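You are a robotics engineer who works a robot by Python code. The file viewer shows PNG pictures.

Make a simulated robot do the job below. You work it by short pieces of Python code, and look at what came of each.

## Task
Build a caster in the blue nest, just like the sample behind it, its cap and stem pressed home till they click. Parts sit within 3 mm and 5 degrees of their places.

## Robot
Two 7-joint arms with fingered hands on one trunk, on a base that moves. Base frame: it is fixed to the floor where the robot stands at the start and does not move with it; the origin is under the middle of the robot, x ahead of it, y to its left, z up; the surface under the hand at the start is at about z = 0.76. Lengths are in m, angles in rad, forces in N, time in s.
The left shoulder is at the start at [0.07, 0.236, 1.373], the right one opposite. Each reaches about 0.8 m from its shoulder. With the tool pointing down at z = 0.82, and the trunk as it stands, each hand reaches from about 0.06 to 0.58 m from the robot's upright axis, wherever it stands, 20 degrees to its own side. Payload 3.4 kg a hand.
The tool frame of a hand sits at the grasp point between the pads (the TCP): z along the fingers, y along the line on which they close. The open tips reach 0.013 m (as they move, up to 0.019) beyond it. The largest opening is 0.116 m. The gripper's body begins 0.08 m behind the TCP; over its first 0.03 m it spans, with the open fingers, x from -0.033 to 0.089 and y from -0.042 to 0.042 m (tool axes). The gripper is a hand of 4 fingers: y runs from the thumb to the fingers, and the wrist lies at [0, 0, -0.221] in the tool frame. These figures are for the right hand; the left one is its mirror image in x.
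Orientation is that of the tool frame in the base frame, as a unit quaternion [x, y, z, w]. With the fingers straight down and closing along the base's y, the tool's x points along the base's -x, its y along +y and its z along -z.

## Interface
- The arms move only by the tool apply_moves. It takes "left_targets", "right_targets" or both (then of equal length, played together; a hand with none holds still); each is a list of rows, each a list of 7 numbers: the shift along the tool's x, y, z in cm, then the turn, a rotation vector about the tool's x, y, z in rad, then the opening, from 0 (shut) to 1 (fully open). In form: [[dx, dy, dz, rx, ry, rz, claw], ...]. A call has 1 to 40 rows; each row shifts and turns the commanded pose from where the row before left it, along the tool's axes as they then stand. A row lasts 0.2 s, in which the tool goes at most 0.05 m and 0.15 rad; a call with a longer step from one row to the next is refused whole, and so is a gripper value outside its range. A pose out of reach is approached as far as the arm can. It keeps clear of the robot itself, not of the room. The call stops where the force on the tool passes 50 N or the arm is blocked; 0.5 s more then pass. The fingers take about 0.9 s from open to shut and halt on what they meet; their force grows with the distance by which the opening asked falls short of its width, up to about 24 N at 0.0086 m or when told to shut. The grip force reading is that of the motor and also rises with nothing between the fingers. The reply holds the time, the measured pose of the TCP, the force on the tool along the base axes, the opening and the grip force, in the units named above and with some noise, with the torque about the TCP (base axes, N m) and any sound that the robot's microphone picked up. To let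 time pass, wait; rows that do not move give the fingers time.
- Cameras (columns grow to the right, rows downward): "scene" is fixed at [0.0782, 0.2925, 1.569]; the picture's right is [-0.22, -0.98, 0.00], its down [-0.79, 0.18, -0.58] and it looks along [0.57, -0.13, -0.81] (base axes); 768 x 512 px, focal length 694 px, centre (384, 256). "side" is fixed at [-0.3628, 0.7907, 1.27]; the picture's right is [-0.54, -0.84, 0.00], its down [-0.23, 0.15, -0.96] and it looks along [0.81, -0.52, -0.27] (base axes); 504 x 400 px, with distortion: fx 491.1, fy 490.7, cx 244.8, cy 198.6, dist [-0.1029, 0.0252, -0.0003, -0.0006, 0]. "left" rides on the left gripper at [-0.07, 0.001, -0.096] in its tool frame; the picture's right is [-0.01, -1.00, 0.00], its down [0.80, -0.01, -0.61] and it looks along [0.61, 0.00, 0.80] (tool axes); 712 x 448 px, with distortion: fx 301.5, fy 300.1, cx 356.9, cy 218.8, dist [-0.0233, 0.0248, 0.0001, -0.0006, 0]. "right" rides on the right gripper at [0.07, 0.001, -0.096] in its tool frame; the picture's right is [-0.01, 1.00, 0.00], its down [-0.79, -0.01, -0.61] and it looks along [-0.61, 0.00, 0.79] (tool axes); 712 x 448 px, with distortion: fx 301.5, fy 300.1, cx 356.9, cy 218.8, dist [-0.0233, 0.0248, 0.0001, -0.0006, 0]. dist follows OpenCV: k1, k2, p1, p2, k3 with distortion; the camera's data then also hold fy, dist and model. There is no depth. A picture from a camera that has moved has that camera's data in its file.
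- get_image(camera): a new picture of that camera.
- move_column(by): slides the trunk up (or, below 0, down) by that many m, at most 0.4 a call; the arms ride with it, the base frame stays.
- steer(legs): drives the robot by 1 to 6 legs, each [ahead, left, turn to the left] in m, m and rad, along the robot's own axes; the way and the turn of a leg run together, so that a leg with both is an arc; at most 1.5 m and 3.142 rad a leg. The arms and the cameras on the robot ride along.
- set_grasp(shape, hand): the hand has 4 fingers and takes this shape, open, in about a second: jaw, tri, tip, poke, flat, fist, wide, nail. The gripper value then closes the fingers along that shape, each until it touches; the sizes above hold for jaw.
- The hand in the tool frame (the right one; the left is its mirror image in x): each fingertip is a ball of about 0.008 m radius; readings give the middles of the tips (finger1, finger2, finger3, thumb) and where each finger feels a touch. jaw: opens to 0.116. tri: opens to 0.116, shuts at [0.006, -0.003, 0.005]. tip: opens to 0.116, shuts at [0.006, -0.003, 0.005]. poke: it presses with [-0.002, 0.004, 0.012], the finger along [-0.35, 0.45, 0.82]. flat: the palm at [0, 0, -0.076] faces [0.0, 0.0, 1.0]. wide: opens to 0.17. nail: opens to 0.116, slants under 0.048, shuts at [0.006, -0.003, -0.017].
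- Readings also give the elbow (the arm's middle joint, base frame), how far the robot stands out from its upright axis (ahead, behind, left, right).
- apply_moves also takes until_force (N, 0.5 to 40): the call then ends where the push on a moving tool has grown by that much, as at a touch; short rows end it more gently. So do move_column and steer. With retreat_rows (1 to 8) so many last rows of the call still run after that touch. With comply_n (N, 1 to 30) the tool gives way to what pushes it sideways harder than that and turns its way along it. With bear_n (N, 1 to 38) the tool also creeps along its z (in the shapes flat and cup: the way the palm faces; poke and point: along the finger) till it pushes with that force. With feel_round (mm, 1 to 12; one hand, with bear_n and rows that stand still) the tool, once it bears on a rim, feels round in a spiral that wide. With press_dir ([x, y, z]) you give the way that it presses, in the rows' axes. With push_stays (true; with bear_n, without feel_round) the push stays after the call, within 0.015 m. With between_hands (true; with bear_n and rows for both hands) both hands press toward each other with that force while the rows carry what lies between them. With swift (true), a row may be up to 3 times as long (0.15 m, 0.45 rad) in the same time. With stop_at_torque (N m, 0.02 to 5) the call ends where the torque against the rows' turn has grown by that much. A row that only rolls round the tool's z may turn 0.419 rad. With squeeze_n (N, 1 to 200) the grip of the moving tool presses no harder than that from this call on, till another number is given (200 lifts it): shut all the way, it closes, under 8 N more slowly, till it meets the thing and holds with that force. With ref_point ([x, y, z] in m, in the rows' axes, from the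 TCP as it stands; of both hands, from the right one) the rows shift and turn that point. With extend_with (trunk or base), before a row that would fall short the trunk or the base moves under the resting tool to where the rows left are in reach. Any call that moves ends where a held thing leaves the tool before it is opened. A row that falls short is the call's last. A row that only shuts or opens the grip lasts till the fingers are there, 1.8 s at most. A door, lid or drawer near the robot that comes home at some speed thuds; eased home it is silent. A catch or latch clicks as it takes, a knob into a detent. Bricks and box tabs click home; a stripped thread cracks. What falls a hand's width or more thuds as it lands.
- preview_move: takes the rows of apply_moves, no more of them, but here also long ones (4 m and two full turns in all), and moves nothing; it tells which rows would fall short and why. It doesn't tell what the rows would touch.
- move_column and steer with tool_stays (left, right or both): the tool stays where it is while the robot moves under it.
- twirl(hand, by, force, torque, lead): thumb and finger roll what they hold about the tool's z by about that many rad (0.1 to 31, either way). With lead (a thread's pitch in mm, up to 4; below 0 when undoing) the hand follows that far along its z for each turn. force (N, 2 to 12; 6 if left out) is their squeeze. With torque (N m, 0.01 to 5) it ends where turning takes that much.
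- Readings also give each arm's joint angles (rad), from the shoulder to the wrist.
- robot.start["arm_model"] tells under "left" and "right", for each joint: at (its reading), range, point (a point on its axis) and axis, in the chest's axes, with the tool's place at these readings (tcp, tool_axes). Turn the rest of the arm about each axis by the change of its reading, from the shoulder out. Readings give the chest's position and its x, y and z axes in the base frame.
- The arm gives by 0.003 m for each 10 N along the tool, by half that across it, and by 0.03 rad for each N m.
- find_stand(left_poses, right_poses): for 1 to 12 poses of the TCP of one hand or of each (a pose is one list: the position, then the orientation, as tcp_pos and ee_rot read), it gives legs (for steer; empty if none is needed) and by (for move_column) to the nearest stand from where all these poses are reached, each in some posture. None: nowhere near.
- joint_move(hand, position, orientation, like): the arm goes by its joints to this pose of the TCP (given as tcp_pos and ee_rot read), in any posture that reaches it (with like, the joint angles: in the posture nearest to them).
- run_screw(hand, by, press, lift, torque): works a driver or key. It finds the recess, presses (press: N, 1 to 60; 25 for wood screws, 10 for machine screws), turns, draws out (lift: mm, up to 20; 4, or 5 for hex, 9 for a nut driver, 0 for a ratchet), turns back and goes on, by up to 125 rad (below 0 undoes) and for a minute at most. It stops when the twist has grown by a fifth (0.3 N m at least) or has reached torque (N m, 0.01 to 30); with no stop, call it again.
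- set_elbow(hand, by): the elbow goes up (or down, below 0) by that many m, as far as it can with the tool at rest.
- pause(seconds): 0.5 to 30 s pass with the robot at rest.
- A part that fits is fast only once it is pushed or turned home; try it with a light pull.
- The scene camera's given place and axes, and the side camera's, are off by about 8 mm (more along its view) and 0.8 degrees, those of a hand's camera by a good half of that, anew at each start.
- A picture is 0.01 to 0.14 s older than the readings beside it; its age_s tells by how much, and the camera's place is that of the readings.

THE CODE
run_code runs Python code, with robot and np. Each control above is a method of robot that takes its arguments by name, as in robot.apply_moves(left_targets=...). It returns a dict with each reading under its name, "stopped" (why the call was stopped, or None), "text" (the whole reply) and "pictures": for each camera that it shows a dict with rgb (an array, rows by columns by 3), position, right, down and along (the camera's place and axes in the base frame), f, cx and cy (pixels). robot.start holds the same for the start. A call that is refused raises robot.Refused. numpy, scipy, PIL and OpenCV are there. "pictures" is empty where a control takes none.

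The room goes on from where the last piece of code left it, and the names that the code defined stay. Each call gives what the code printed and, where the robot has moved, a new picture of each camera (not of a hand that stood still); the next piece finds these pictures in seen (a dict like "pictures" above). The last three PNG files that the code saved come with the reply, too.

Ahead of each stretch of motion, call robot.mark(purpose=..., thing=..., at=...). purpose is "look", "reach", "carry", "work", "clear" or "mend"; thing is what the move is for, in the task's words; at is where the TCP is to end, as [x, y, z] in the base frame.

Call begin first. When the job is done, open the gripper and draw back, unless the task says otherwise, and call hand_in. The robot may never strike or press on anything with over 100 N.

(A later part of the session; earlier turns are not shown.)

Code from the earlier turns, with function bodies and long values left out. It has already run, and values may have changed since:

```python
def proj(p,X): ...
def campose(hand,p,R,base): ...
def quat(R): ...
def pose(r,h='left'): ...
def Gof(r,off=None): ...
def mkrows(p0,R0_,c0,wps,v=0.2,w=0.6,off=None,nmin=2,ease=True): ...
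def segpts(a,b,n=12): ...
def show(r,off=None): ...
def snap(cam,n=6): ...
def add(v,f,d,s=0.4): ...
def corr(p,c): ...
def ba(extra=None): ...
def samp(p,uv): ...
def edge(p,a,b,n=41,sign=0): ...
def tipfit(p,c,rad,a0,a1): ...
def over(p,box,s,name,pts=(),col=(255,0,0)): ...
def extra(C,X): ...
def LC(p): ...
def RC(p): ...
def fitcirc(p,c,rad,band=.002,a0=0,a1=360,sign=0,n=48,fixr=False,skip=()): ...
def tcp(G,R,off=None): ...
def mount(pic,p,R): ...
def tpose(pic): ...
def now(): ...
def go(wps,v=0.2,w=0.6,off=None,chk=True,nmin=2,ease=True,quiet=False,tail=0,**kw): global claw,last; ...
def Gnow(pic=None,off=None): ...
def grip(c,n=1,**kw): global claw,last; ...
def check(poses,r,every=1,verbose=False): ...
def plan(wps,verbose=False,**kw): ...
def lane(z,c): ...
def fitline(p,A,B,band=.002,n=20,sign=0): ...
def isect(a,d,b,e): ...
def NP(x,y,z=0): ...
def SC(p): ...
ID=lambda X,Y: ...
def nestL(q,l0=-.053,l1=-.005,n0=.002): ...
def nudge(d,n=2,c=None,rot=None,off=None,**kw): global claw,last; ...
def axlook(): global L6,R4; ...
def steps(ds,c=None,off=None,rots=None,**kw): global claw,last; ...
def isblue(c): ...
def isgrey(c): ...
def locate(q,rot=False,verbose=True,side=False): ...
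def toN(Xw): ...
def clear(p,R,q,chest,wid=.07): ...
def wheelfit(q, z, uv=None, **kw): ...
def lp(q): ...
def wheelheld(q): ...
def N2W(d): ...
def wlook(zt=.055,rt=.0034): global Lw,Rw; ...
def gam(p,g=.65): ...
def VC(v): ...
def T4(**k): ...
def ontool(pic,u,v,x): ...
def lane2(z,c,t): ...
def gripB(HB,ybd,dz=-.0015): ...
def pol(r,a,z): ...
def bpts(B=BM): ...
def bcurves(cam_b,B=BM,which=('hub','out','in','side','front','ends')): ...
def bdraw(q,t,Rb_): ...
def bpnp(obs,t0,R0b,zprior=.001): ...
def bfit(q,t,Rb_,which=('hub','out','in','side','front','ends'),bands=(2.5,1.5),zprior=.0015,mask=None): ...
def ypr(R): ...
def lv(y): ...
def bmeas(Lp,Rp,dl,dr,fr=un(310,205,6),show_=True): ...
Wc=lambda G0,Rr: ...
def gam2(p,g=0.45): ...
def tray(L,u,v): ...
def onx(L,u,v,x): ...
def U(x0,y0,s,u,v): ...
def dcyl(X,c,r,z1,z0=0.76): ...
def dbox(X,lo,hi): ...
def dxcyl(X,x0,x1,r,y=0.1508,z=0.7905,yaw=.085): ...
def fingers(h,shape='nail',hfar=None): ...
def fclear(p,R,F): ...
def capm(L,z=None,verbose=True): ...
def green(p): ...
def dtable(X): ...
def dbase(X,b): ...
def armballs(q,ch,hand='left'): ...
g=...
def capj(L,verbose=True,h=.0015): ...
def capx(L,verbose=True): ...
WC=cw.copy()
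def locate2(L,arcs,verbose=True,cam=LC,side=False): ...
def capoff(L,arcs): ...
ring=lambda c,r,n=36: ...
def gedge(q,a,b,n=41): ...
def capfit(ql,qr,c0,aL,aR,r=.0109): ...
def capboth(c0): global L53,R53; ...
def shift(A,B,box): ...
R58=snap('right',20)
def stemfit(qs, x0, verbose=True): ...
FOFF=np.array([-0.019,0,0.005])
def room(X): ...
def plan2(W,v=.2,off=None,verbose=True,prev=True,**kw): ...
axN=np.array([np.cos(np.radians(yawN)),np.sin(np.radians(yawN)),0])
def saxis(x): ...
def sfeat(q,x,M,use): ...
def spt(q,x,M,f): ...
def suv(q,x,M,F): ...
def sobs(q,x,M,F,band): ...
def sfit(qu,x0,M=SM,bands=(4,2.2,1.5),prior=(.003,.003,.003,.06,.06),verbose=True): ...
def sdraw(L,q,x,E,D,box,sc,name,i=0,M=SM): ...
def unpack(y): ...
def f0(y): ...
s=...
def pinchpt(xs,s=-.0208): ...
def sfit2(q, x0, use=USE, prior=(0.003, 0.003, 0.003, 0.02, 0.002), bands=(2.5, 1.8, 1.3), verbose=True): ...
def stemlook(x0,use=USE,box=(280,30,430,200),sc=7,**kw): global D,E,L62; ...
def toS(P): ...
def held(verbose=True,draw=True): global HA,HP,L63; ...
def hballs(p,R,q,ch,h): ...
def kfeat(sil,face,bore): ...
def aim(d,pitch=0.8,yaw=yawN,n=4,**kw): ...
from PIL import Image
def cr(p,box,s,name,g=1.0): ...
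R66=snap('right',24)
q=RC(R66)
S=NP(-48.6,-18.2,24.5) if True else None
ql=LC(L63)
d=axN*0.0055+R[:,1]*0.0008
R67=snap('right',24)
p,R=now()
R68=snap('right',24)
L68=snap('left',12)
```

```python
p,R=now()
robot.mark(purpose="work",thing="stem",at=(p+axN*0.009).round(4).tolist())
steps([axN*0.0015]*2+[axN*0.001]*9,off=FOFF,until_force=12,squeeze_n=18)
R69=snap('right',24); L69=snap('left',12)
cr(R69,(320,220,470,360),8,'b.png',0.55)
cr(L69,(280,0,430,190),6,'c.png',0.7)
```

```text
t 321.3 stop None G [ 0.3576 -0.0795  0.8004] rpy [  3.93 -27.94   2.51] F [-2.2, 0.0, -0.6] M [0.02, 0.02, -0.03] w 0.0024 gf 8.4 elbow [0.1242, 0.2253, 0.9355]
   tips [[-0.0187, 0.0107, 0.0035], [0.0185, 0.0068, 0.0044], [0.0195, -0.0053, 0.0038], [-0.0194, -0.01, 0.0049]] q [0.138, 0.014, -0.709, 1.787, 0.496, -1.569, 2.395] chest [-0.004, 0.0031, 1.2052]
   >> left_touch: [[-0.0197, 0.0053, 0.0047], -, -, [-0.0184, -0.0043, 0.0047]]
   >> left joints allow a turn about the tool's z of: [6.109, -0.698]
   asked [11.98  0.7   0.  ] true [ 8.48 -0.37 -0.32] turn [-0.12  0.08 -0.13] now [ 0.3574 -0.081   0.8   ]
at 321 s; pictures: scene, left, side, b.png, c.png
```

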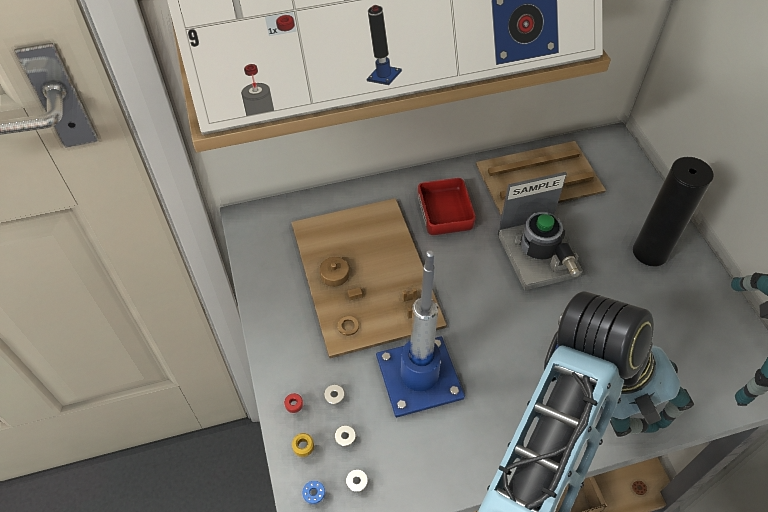

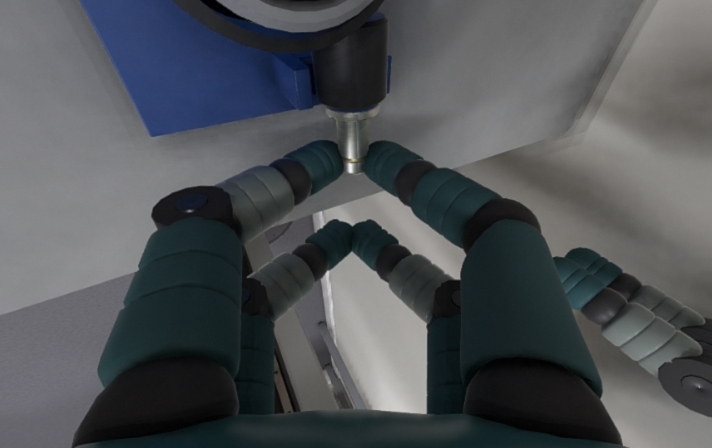

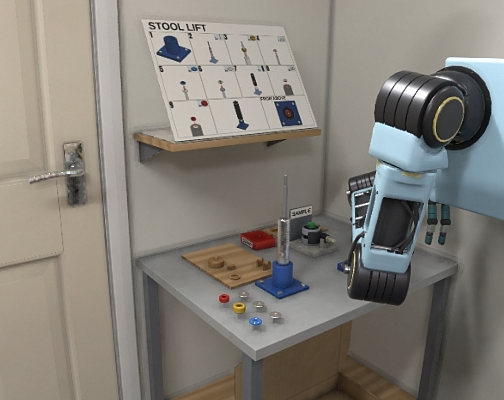

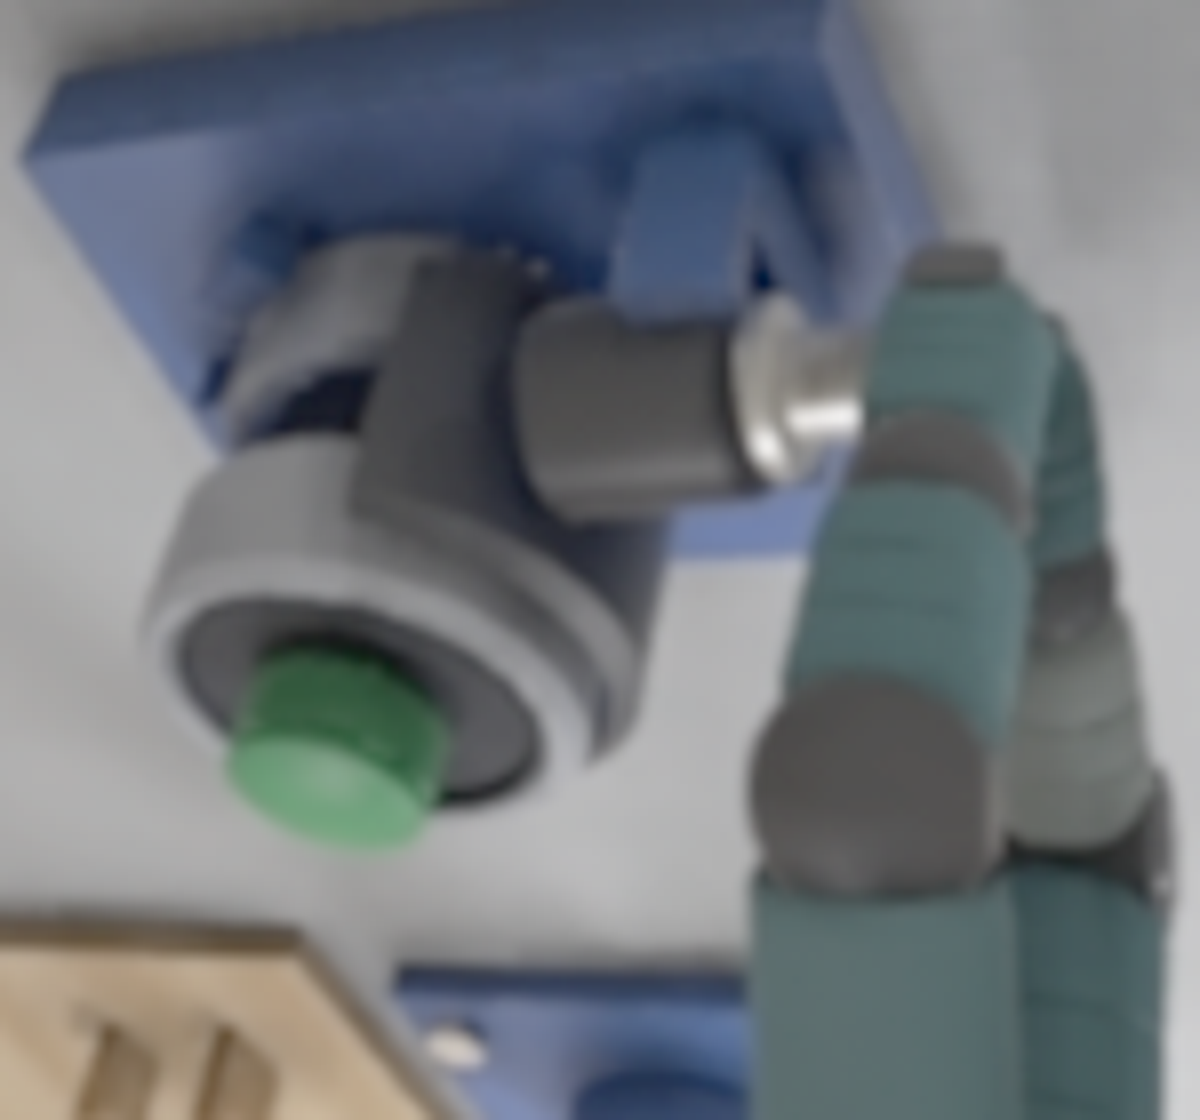

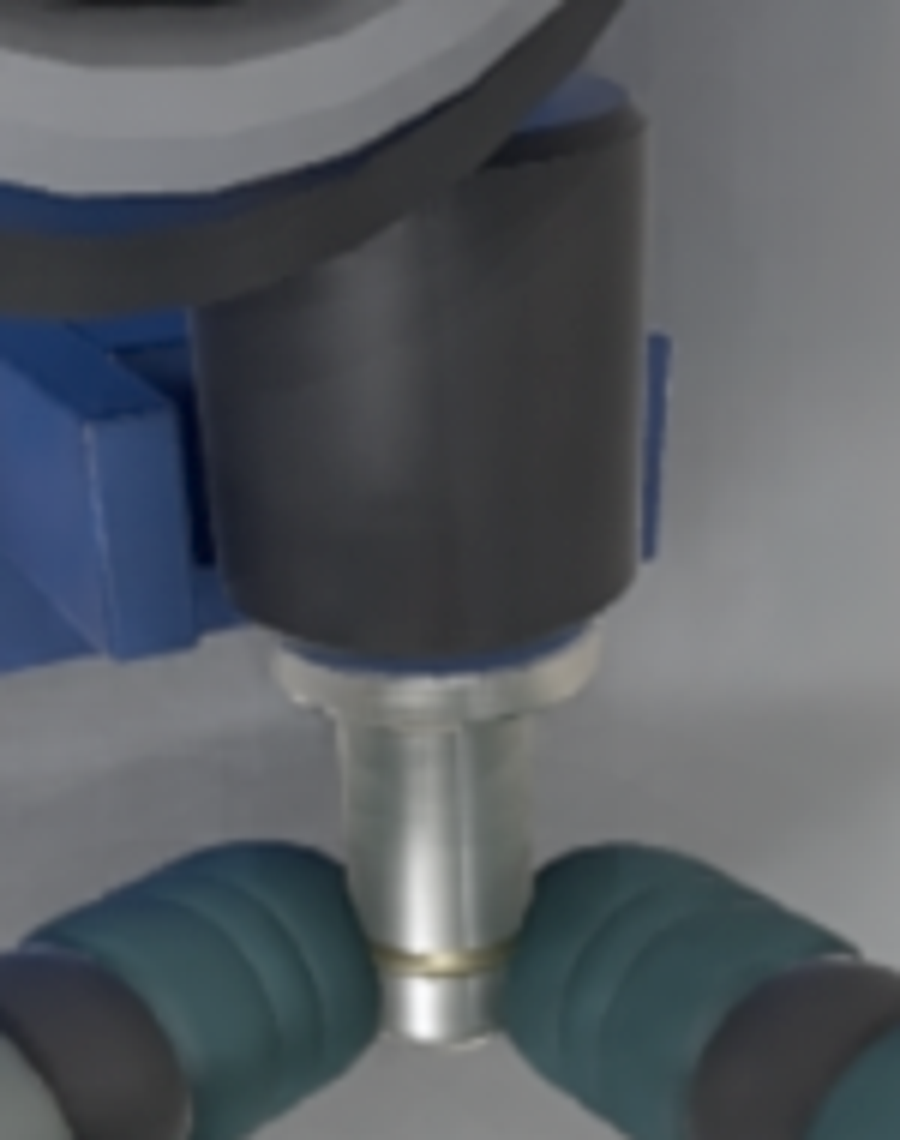

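```python
boxes={'cap':(345,298,380,330),'wheel2 left':(334,275,350,310),'wheel1':(345,245,378,275),'socket L':(380,255,398,290),'nest':(320,225,345,250),'hood':(360,250,376,290)}
for nm,ref in (('R58',R58),('R66',R66),('R68',R68)):
    print(nm,{k:np.round(shift(ref,R69,b),2).tolist() for k,b in boxes.items()})
box=(320,220,470,340);s=6
ims=[]
for p in (R58,R68,R69):
    im=((p['rgb']/255.)**0.55*255).astype(np.uint8); ims.append(np.array(Image.fromarray(im).crop(box).resize(((box[2]-box[0])*s,(box[3]-box[1])*s),Image.BICUBIC)))
Image.fromarray(np.vstack([ims[1],ims[2]])).save('a.png')
g=np.stack([ims[1].mean(2),ims[2].mean(2),ims[2].mean(2)],-1).astype(np.uint8); Image.fromarray(g).save('b.png')
q=RC(R69)
for nm,P in (('cap',NP(0,0,.059)),('w1',NP(0,-.025,.01)),('sock',NP(-.04,-.0182,.0245))):
    print(nm,proj(q,P).round(1),'x',(proj(q,P+axN*.001)-proj(q,P)).round(2),'y',(proj(q,P+[0,.001,0])-proj(q,P)).round(2),'z',(proj(q,P+[0,0,.001])-proj(q,P)).round(2))
```

```text
Traceback (most recent call last):
  File "code148", line 3, in <module>
    print(nm,{k:np.round(shift(ref,R69,b),2).tolist() for k,b in boxes.items()})
                ~~~~~~~~^^^^^^^^^^^^^^^^^^^^
ValueError: setting an array element with a sequence. The requested array has an inhomogeneous shape after 1 dimensions. The detected shape was (2,) + inhomogeneous part.
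at 321 s; pictures: none, as the robot has not moved
```

```python
for nm,ref in (('R58',R58),('R66',R66),('R68',R68)):
    print(nm,{k:shift(ref,R69,b) for k,b in boxes.items()})
box=(320,220,470,340);s=6
ims=[]
for p in (R58,R68,R69):
    im=((p['rgb']/255.)**0.55*255).astype(np.uint8); ims.append(np.array(Image.fromarray(im).crop(box).resize(((box[2]-box[0])*s,(box[3]-box[1])*s),Image.BICUBIC)))
Image.fromarray(np.vstack([ims[1],ims[2]])).save('a.png')
g=np.stack([ims[1].mean(2),ims[2].mean(2),ims[2].mean(2)],-1).astype(np.uint8); Image.fromarray(g).save('b.png')
q=RC(R69)
for nm,P in (('cap',NP(0,0,.059)),('w1',NP(0,-.025,.01)),('sock',NP(-.04,-.0182,.0245))):
    print(nm,proj(q,P).round(1),'x',(proj(q,P+axN*.001)-proj(q,P)).round(2),'y',(proj(q,P+[0,.001,0])-proj(q,P)).round(2),'z',(proj(q,P+[0,0,.001])-proj(q,P)).round(2))
```

```text
R58 {'cap': (array([-3.91,  0.18]), 0.941), 'wheel2 left': (array([-3.3 , -0.31]), 0.979), 'wheel1': (array([-1.15,  0.35]), 0.93), 'socket L': (array([-3.91,  1.19]), 0.939), 'nest': (array([-0.02,  0.27]), 0.997), 'hood': (array([-3.26,  0.94]), 0.979)}
R66 {'cap': (array([-3.77,  0.53]), 0.982), 'wheel2 left': (array([-3.53,  0.05]), 0.969), 'wheel1': (array([-0.98,  0.05]), 0.928), 'socket L': (array([-3.67,  0.87]), 0.955), 'nest': (array([-0.02,  0.02]), 0.999), 'hood': (array([-3.15,  0.69]), 0.981)}
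R68 {'cap': (array([-3.23,  0.74]), 0.985), 'wheel2 left': (array([-2.99,  0.17]), 0.975), 'wheel1': (array([-1.1 ,  0.21]), 0.935), 'socket L': (array([-3.51,  0.86]), 0.975), 'nest': (array([-0.09, -0.01]), 0.999), 'hood': (array([-2.96,  0.79]), 0.986)}
cap [[361.8 319. ]] x [[-1.07 -0.  ]] y [[0.42 0.66]] z [[-0.29  1.09]]
w1 [[363.8 254.6]] x [[-0.99  0.11]] y [[0.39 0.75]] z [[-0.27  0.84]]
sock [[406.7 268.7]] x [[-1.17  0.09]] y [[0.32 0.79]] z [[-0.17  0.96]]
at 321 s; pictures: a.png, b.png
```

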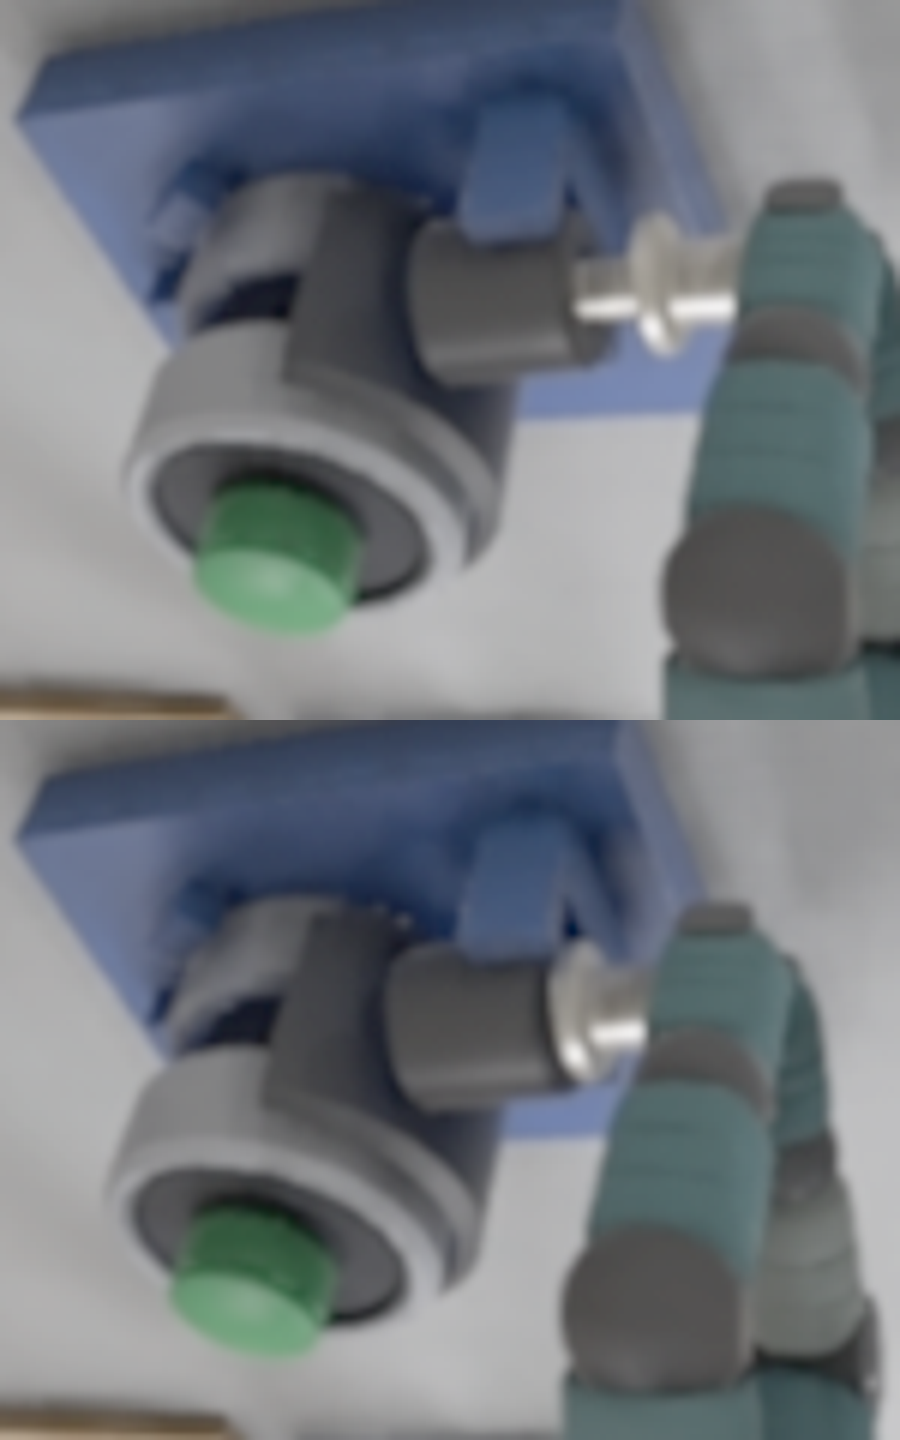

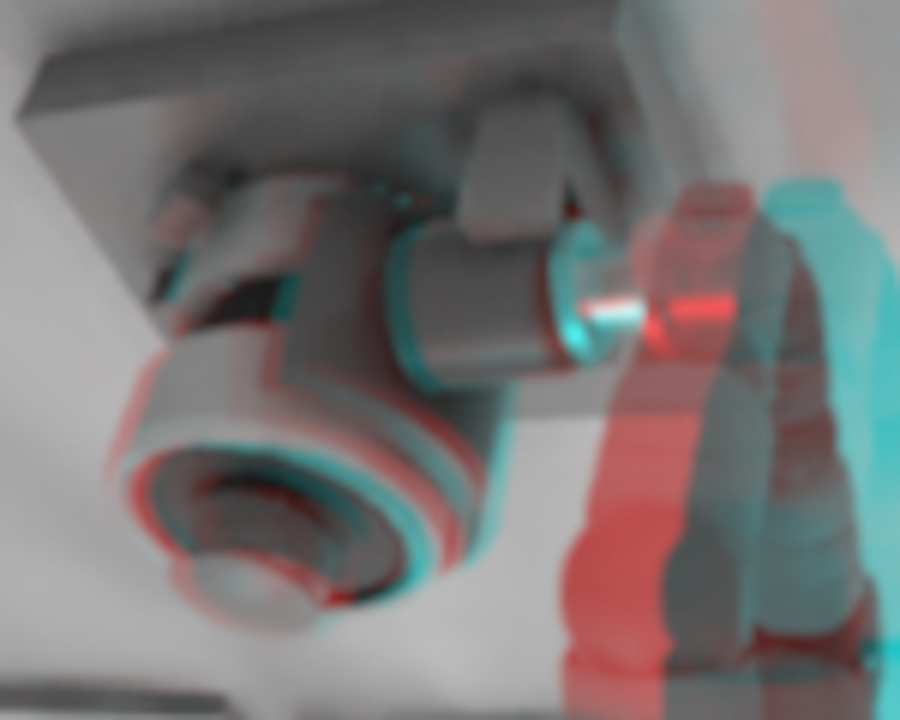

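```python
p,R=now()
robot.mark(purpose="work",thing="stem",at=(p+axN*0.005-[0,0,0.001]).round(4).tolist())
dd=axN*0.001+np.array([0,0,-0.00025])
steps([dd]*5,off=FOFF,until_force=20,squeeze_n=24)
R70=snap('right',24); L70=snap('left',12)
print({k:shift(R66,R70,b) for k,b in boxes.items()})
cr(R70,(320,220,470,360),8,'b.png',0.55)
cr(L70,(280,0,430,190),6,'c.png',0.7)
```

```text
t 322.6 stop None G [ 0.3587 -0.0808  0.8011] rpy [  3.75 -28.06   2.24] F [-10.2, -1.7, 2.2] M [0.01, 0.04, 0.0] w 0.0028 gf 24.2 elbow [0.1262, 0.223, 0.9373]
   tips [[-0.0187, 0.0107, 0.0035], [0.0194, 0.0055, 0.0032], [0.0191, -0.0038, 0.0034], [-0.0183, -0.0085, 0.0036]] q [0.147, 0.01, -0.702, 1.77, 0.503, -1.569, 2.386] chest [-0.0047, 0.0014, 1.2062]
   >> left_touch: [[-0.0183, 0.0063, 0.0038], -, -, [-0.0182, -0.005, 0.004]]
   >> left joints allow a turn about the tool's z of: [6.109, -0.698]
   >> heard: snap
   asked [ 4.99  0.29 -1.25] true [ 3.74  0.2  -0.56] turn [-0.01  0.03 -0.02] now [ 0.3611 -0.0808  0.7994]
{'cap': (array([-4.31,  0.45]), 0.977), 'wheel2 left': (array([-4.14, -0.07]), 0.974), 'wheel1': (array([-1.79, -0.29]), 0.924), 'socket L': (array([-4.42,  0.4 ]), 0.956), 'nest': (array([-0.63, -0.21]), 0.999), 'hood': (array([-3.93,  0.44]), 0.978)}
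at 323 s; pictures: scene, side, b.png, c.png
```

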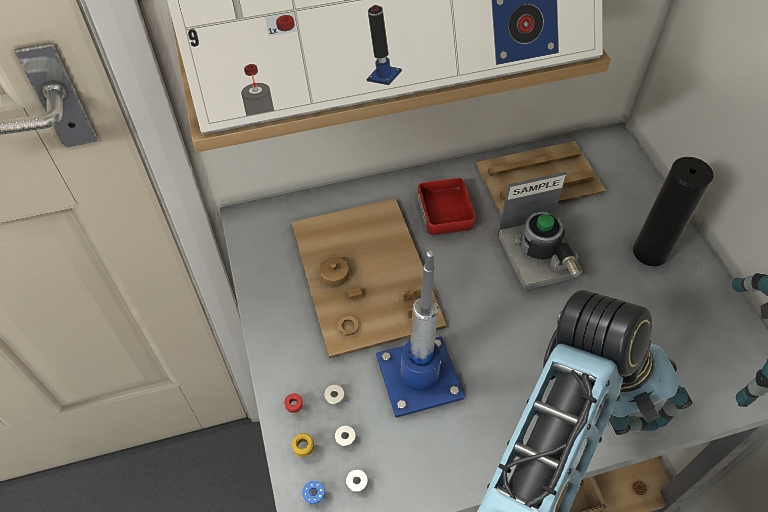

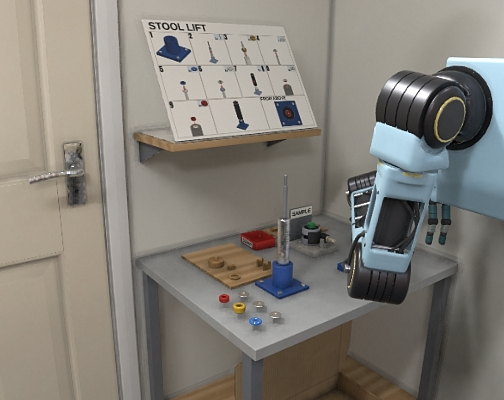

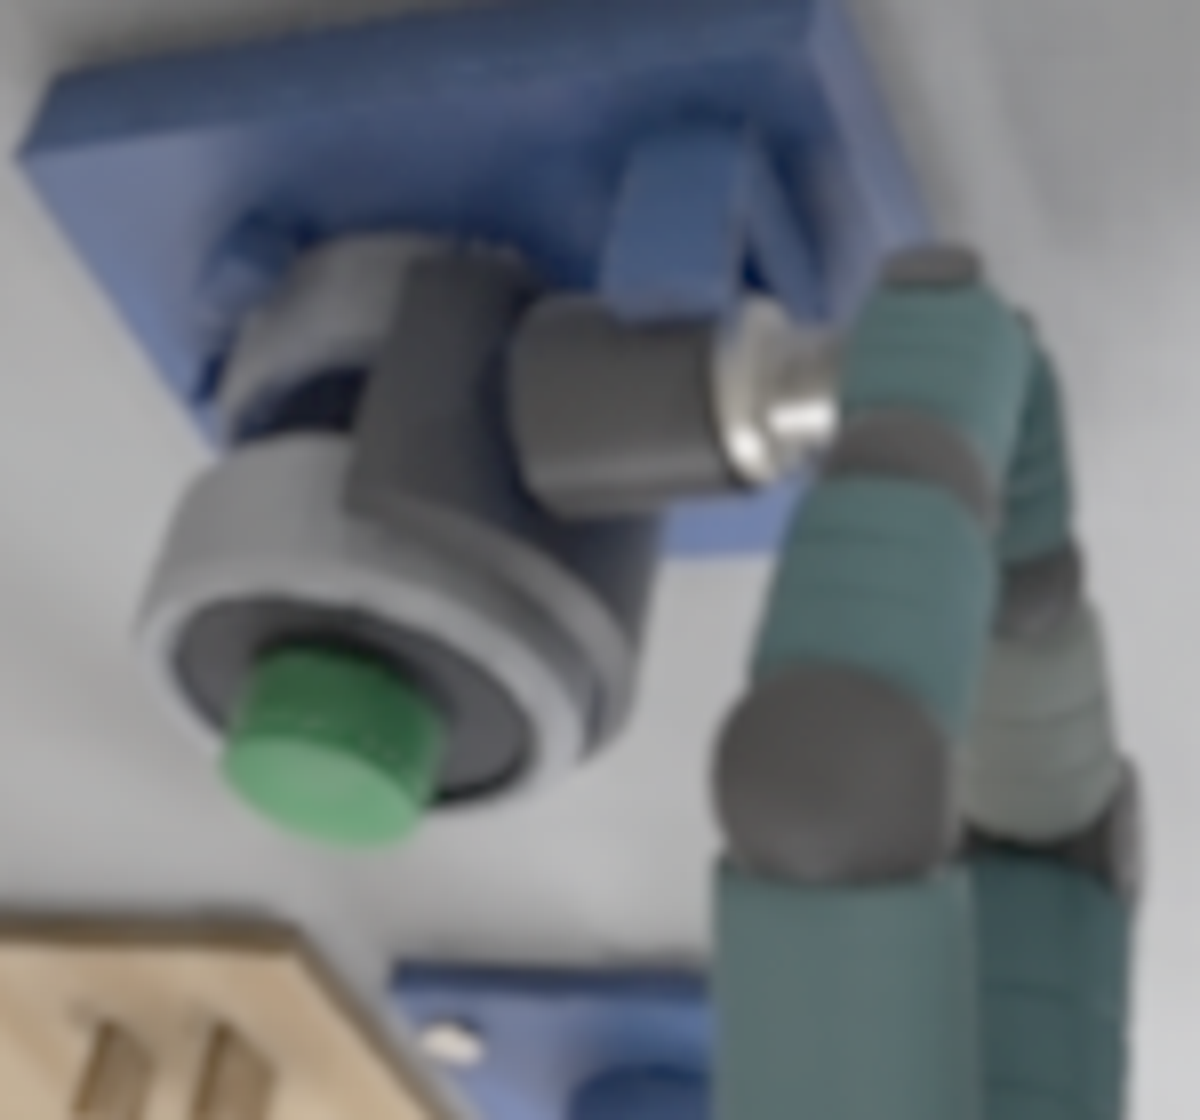

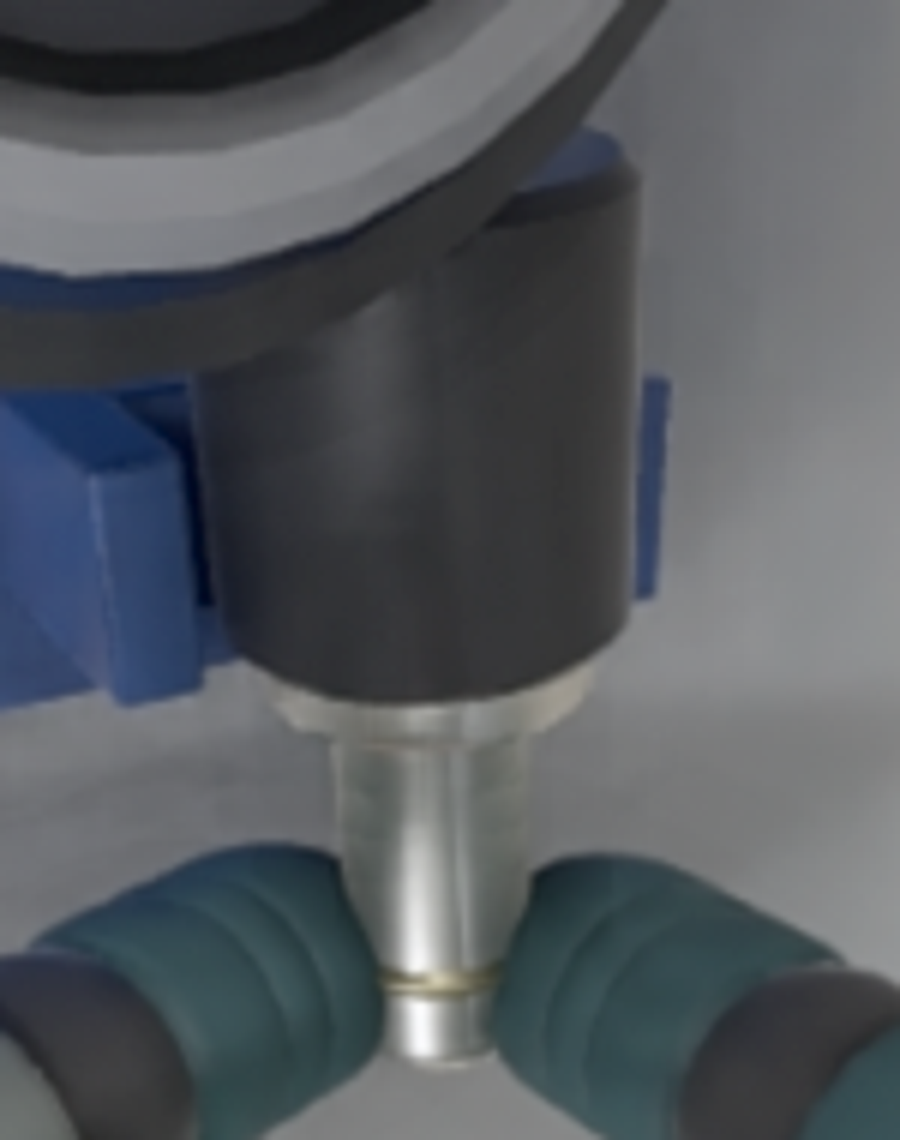

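```python
print('WC',WC,toN(WC) if np.size(WC)==3 else '')
p,R=now()
robot.mark(purpose="work",thing="stem",at=(p-axN*0.005).round(4).tolist())
steps([-axN*0.00125+np.array([0,0,0.0002])]*4,off=FOFF,squeeze_n=14)
R71=snap('right',16)
print({k:shift(R66,R71,b) for k,b in boxes.items()})
steps([-axN*0.0007]*4+[np.zeros(3)]*2,off=FOFF,until_force=3)
R72=snap('right',24); L72=snap('left',12)
print({k:shift(R66,R72,b) for k,b in boxes.items()})
cr(R72,(320,220,470,360),8,'b.png',0.55)
cr(L72,(280,0,430,190),6,'c.png',0.7)
```

```text
WC [ 0.4241 -0.0579  0.8257] [-0.27 -0.41 48.  ]
t 323.9 stop None G [ 0.358  -0.0795  0.8006] rpy [  3.81 -27.94   2.48] F [-0.9, 0.5, 0.2] M [0.03, 0.06, 0.01] w 0.0024 gf 8.1 elbow [0.1208, 0.2215, 0.9401]
   tips [[-0.0187, 0.0107, 0.0035], [0.0189, 0.0066, 0.0041], [0.0191, -0.0038, 0.0034], [-0.0182, -0.0104, 0.0048]] q [0.138, 0.014, -0.707, 1.785, 0.494, -1.569, 2.393] chest [-0.0043, 0.0026, 1.2054]
   >> left_touch: [[-0.0189, 0.0059, 0.0046], -, -, [-0.019, -0.0052, 0.0046]]
   >> left joints allow a turn about the tool's z of: [6.109, -0.698]
   asked [-4.99 -0.29  0.8 ] true [-1.87  0.01  0.1 ] turn [ 0.05 -0.05  0.18] now [ 0.3592 -0.0808  0.7995]
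{'cap': (array([-2.8 ,  0.58]), 0.986), 'wheel2 left': (array([-2.61,  0.23]), 0.976), 'wheel1': (array([-0.68,  0.12]), 0.951), 'socket L': (array([-2.23,  0.54]), 0.951), 'nest': (array([0.15, 0.08]), 0.999), 'hood': (array([-2.04,  0.58]), 0.988)}
t 325.3 stop None G [ 0.3563 -0.0802  0.7996] rpy [  3.81 -28.06   2.49] F [0.4, 0.1, 0.0] M [0.0, -0.01, 0.0] w 0.0033 gf 6.6 elbow [0.1243, 0.2247, 0.939]
   tips [[-0.0189, 0.0124, 0.0045], [0.019, 0.0074, 0.0037], [0.0183, -0.0044, 0.004], [-0.0182, -0.0104, 0.0048]] q [0.131, 0.016, -0.709, 1.791, 0.49, -1.567, 2.395] chest [-0.004, 0.0027, 1.2055]
   >> left_touch: [[-0.0194, 0.006, 0.0039], -, -, [-0.0182, -0.0035, 0.005]]
   >> left joints allow a turn about the tool's z of: [6.109, -0.698]
   asked [-2.8  -0.16  0.  ] true [-2.01  0.8   0.68] turn [-0.    0.08  0.  ] now [ 0.3572 -0.08    0.8002]
{'cap': (array([-1.37, -0.24]), 0.991), 'wheel2 left': (array([-1.25, -0.32]), 0.994), 'wheel1': (array([-0.61, -0.26]), 0.973), 'socket L': (array([-0.54, -0.23]), 0.966), 'nest': (array([0.05, 0.01]), 1.0), 'hood': (array([-0.75, -0.24]), 0.994)}
at 325 s; pictures: scene, left, side, b.png, c.png
```

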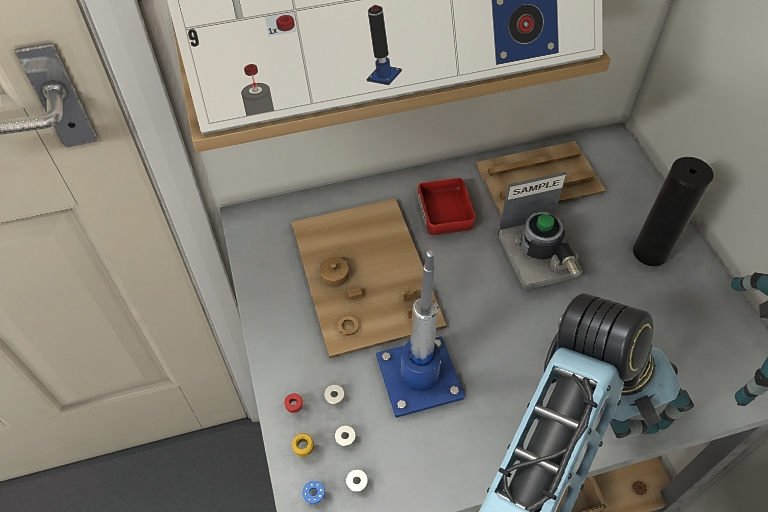

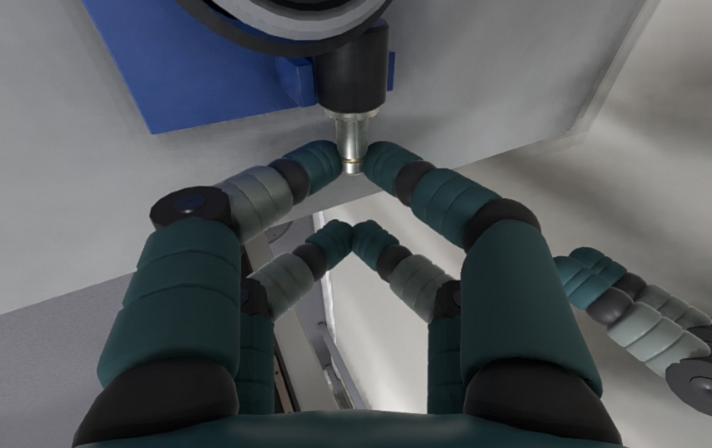

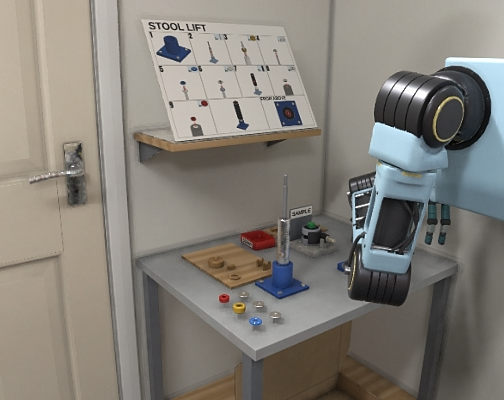

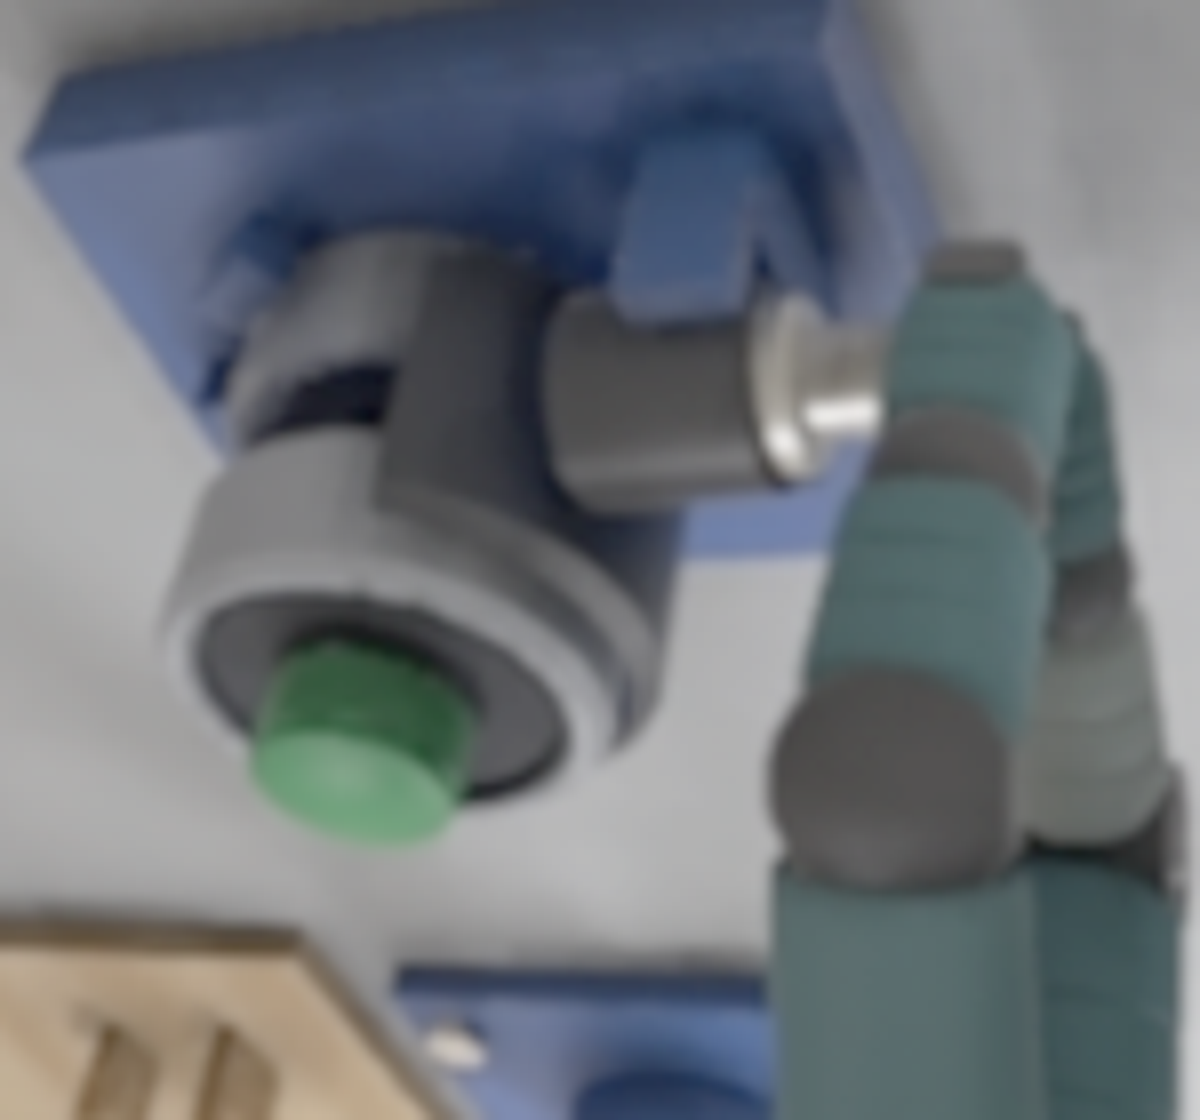

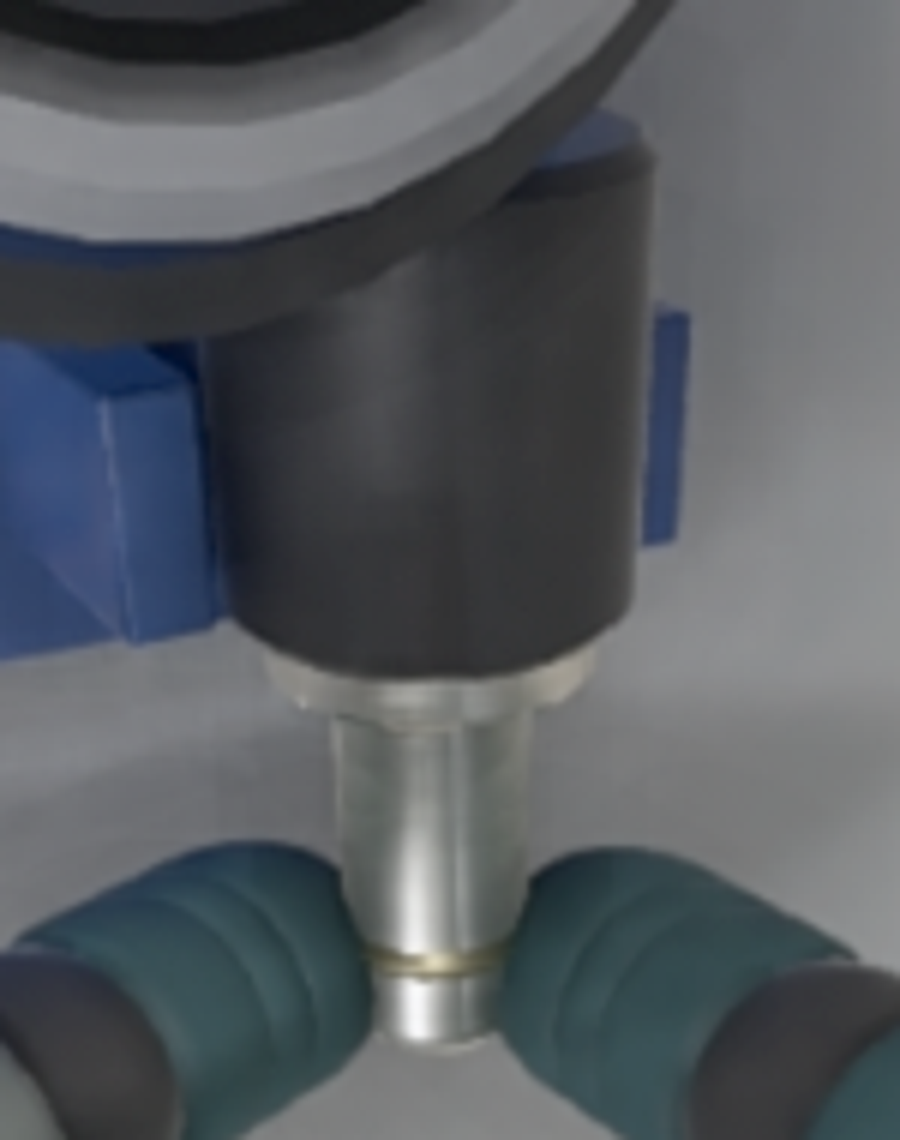

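```python
p,R=now()
robot.mark(purpose="work",thing="stem",at=(p-axN*0.0025).round(4).tolist())
steps([-axN*0.0007]*4,off=FOFF,until_force=2.5)
R73=snap('right',24); L73=snap('left',12)
print({k:shift(R66,R73,b) for k,b in boxes.items()})
print('collar vs socket in left pic',shift(L72,L73,(322,85,385,112)),shift(L72,L73,(334,116,370,150)))
cr(R73,(320,220,470,360),8,'b.png',0.55)
cr(L73,(280,0,430,190),6,'c.png',0.7)
```

```text
t 326.4 stop None G [ 0.3533 -0.0803  0.8001] rpy [  3.8  -27.83   2.48] F [1.6, -0.6, -0.2] M [0.02, -0.02, 0.04] w 0.0033 gf 6.4 elbow [0.118, 0.2242, 0.9369]
   tips [[-0.0189, 0.0124, 0.0045], [0.019, 0.0074, 0.0037], [0.0183, -0.0044, 0.004], [-0.0182, -0.0104, 0.0048]] q [0.122, 0.021, -0.712, 1.803, 0.487, -1.567, 2.398] chest [-0.0038, 0.0027, 1.2055]
   >> left_touch: [[-0.0186, 0.0058, 0.0044], -, -, [-0.0179, -0.0036, 0.005]]
   >> left joints allow a turn about the tool's z of: [6.283, -0.698]
   asked [-2.8  -0.16  0.  ] true [-2.18  0.57 -0.52] turn [ 0.03 -0.09 -0.02] now [ 0.355  -0.0794  0.7997]
{'cap': (array([ 1.09, -0.57]), 0.988), 'wheel2 left': (array([ 0.62, -0.02]), 0.994), 'wheel1': (array([ 0.36, -0.35]), 0.985), 'socket L': (array([ 2.18, -0.23]), 0.935), 'nest': (array([ 0.07, -0.02]), 0.999), 'hood': (array([ 1.64, -0.57]), 0.989)}
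collar vs socket in left pic (array([ 2.06, -0.79]), 0.988) (array([ 0.48, -0.74]), 0.974)
at 326 s; pictures: scene, side, b.png, c.png
```

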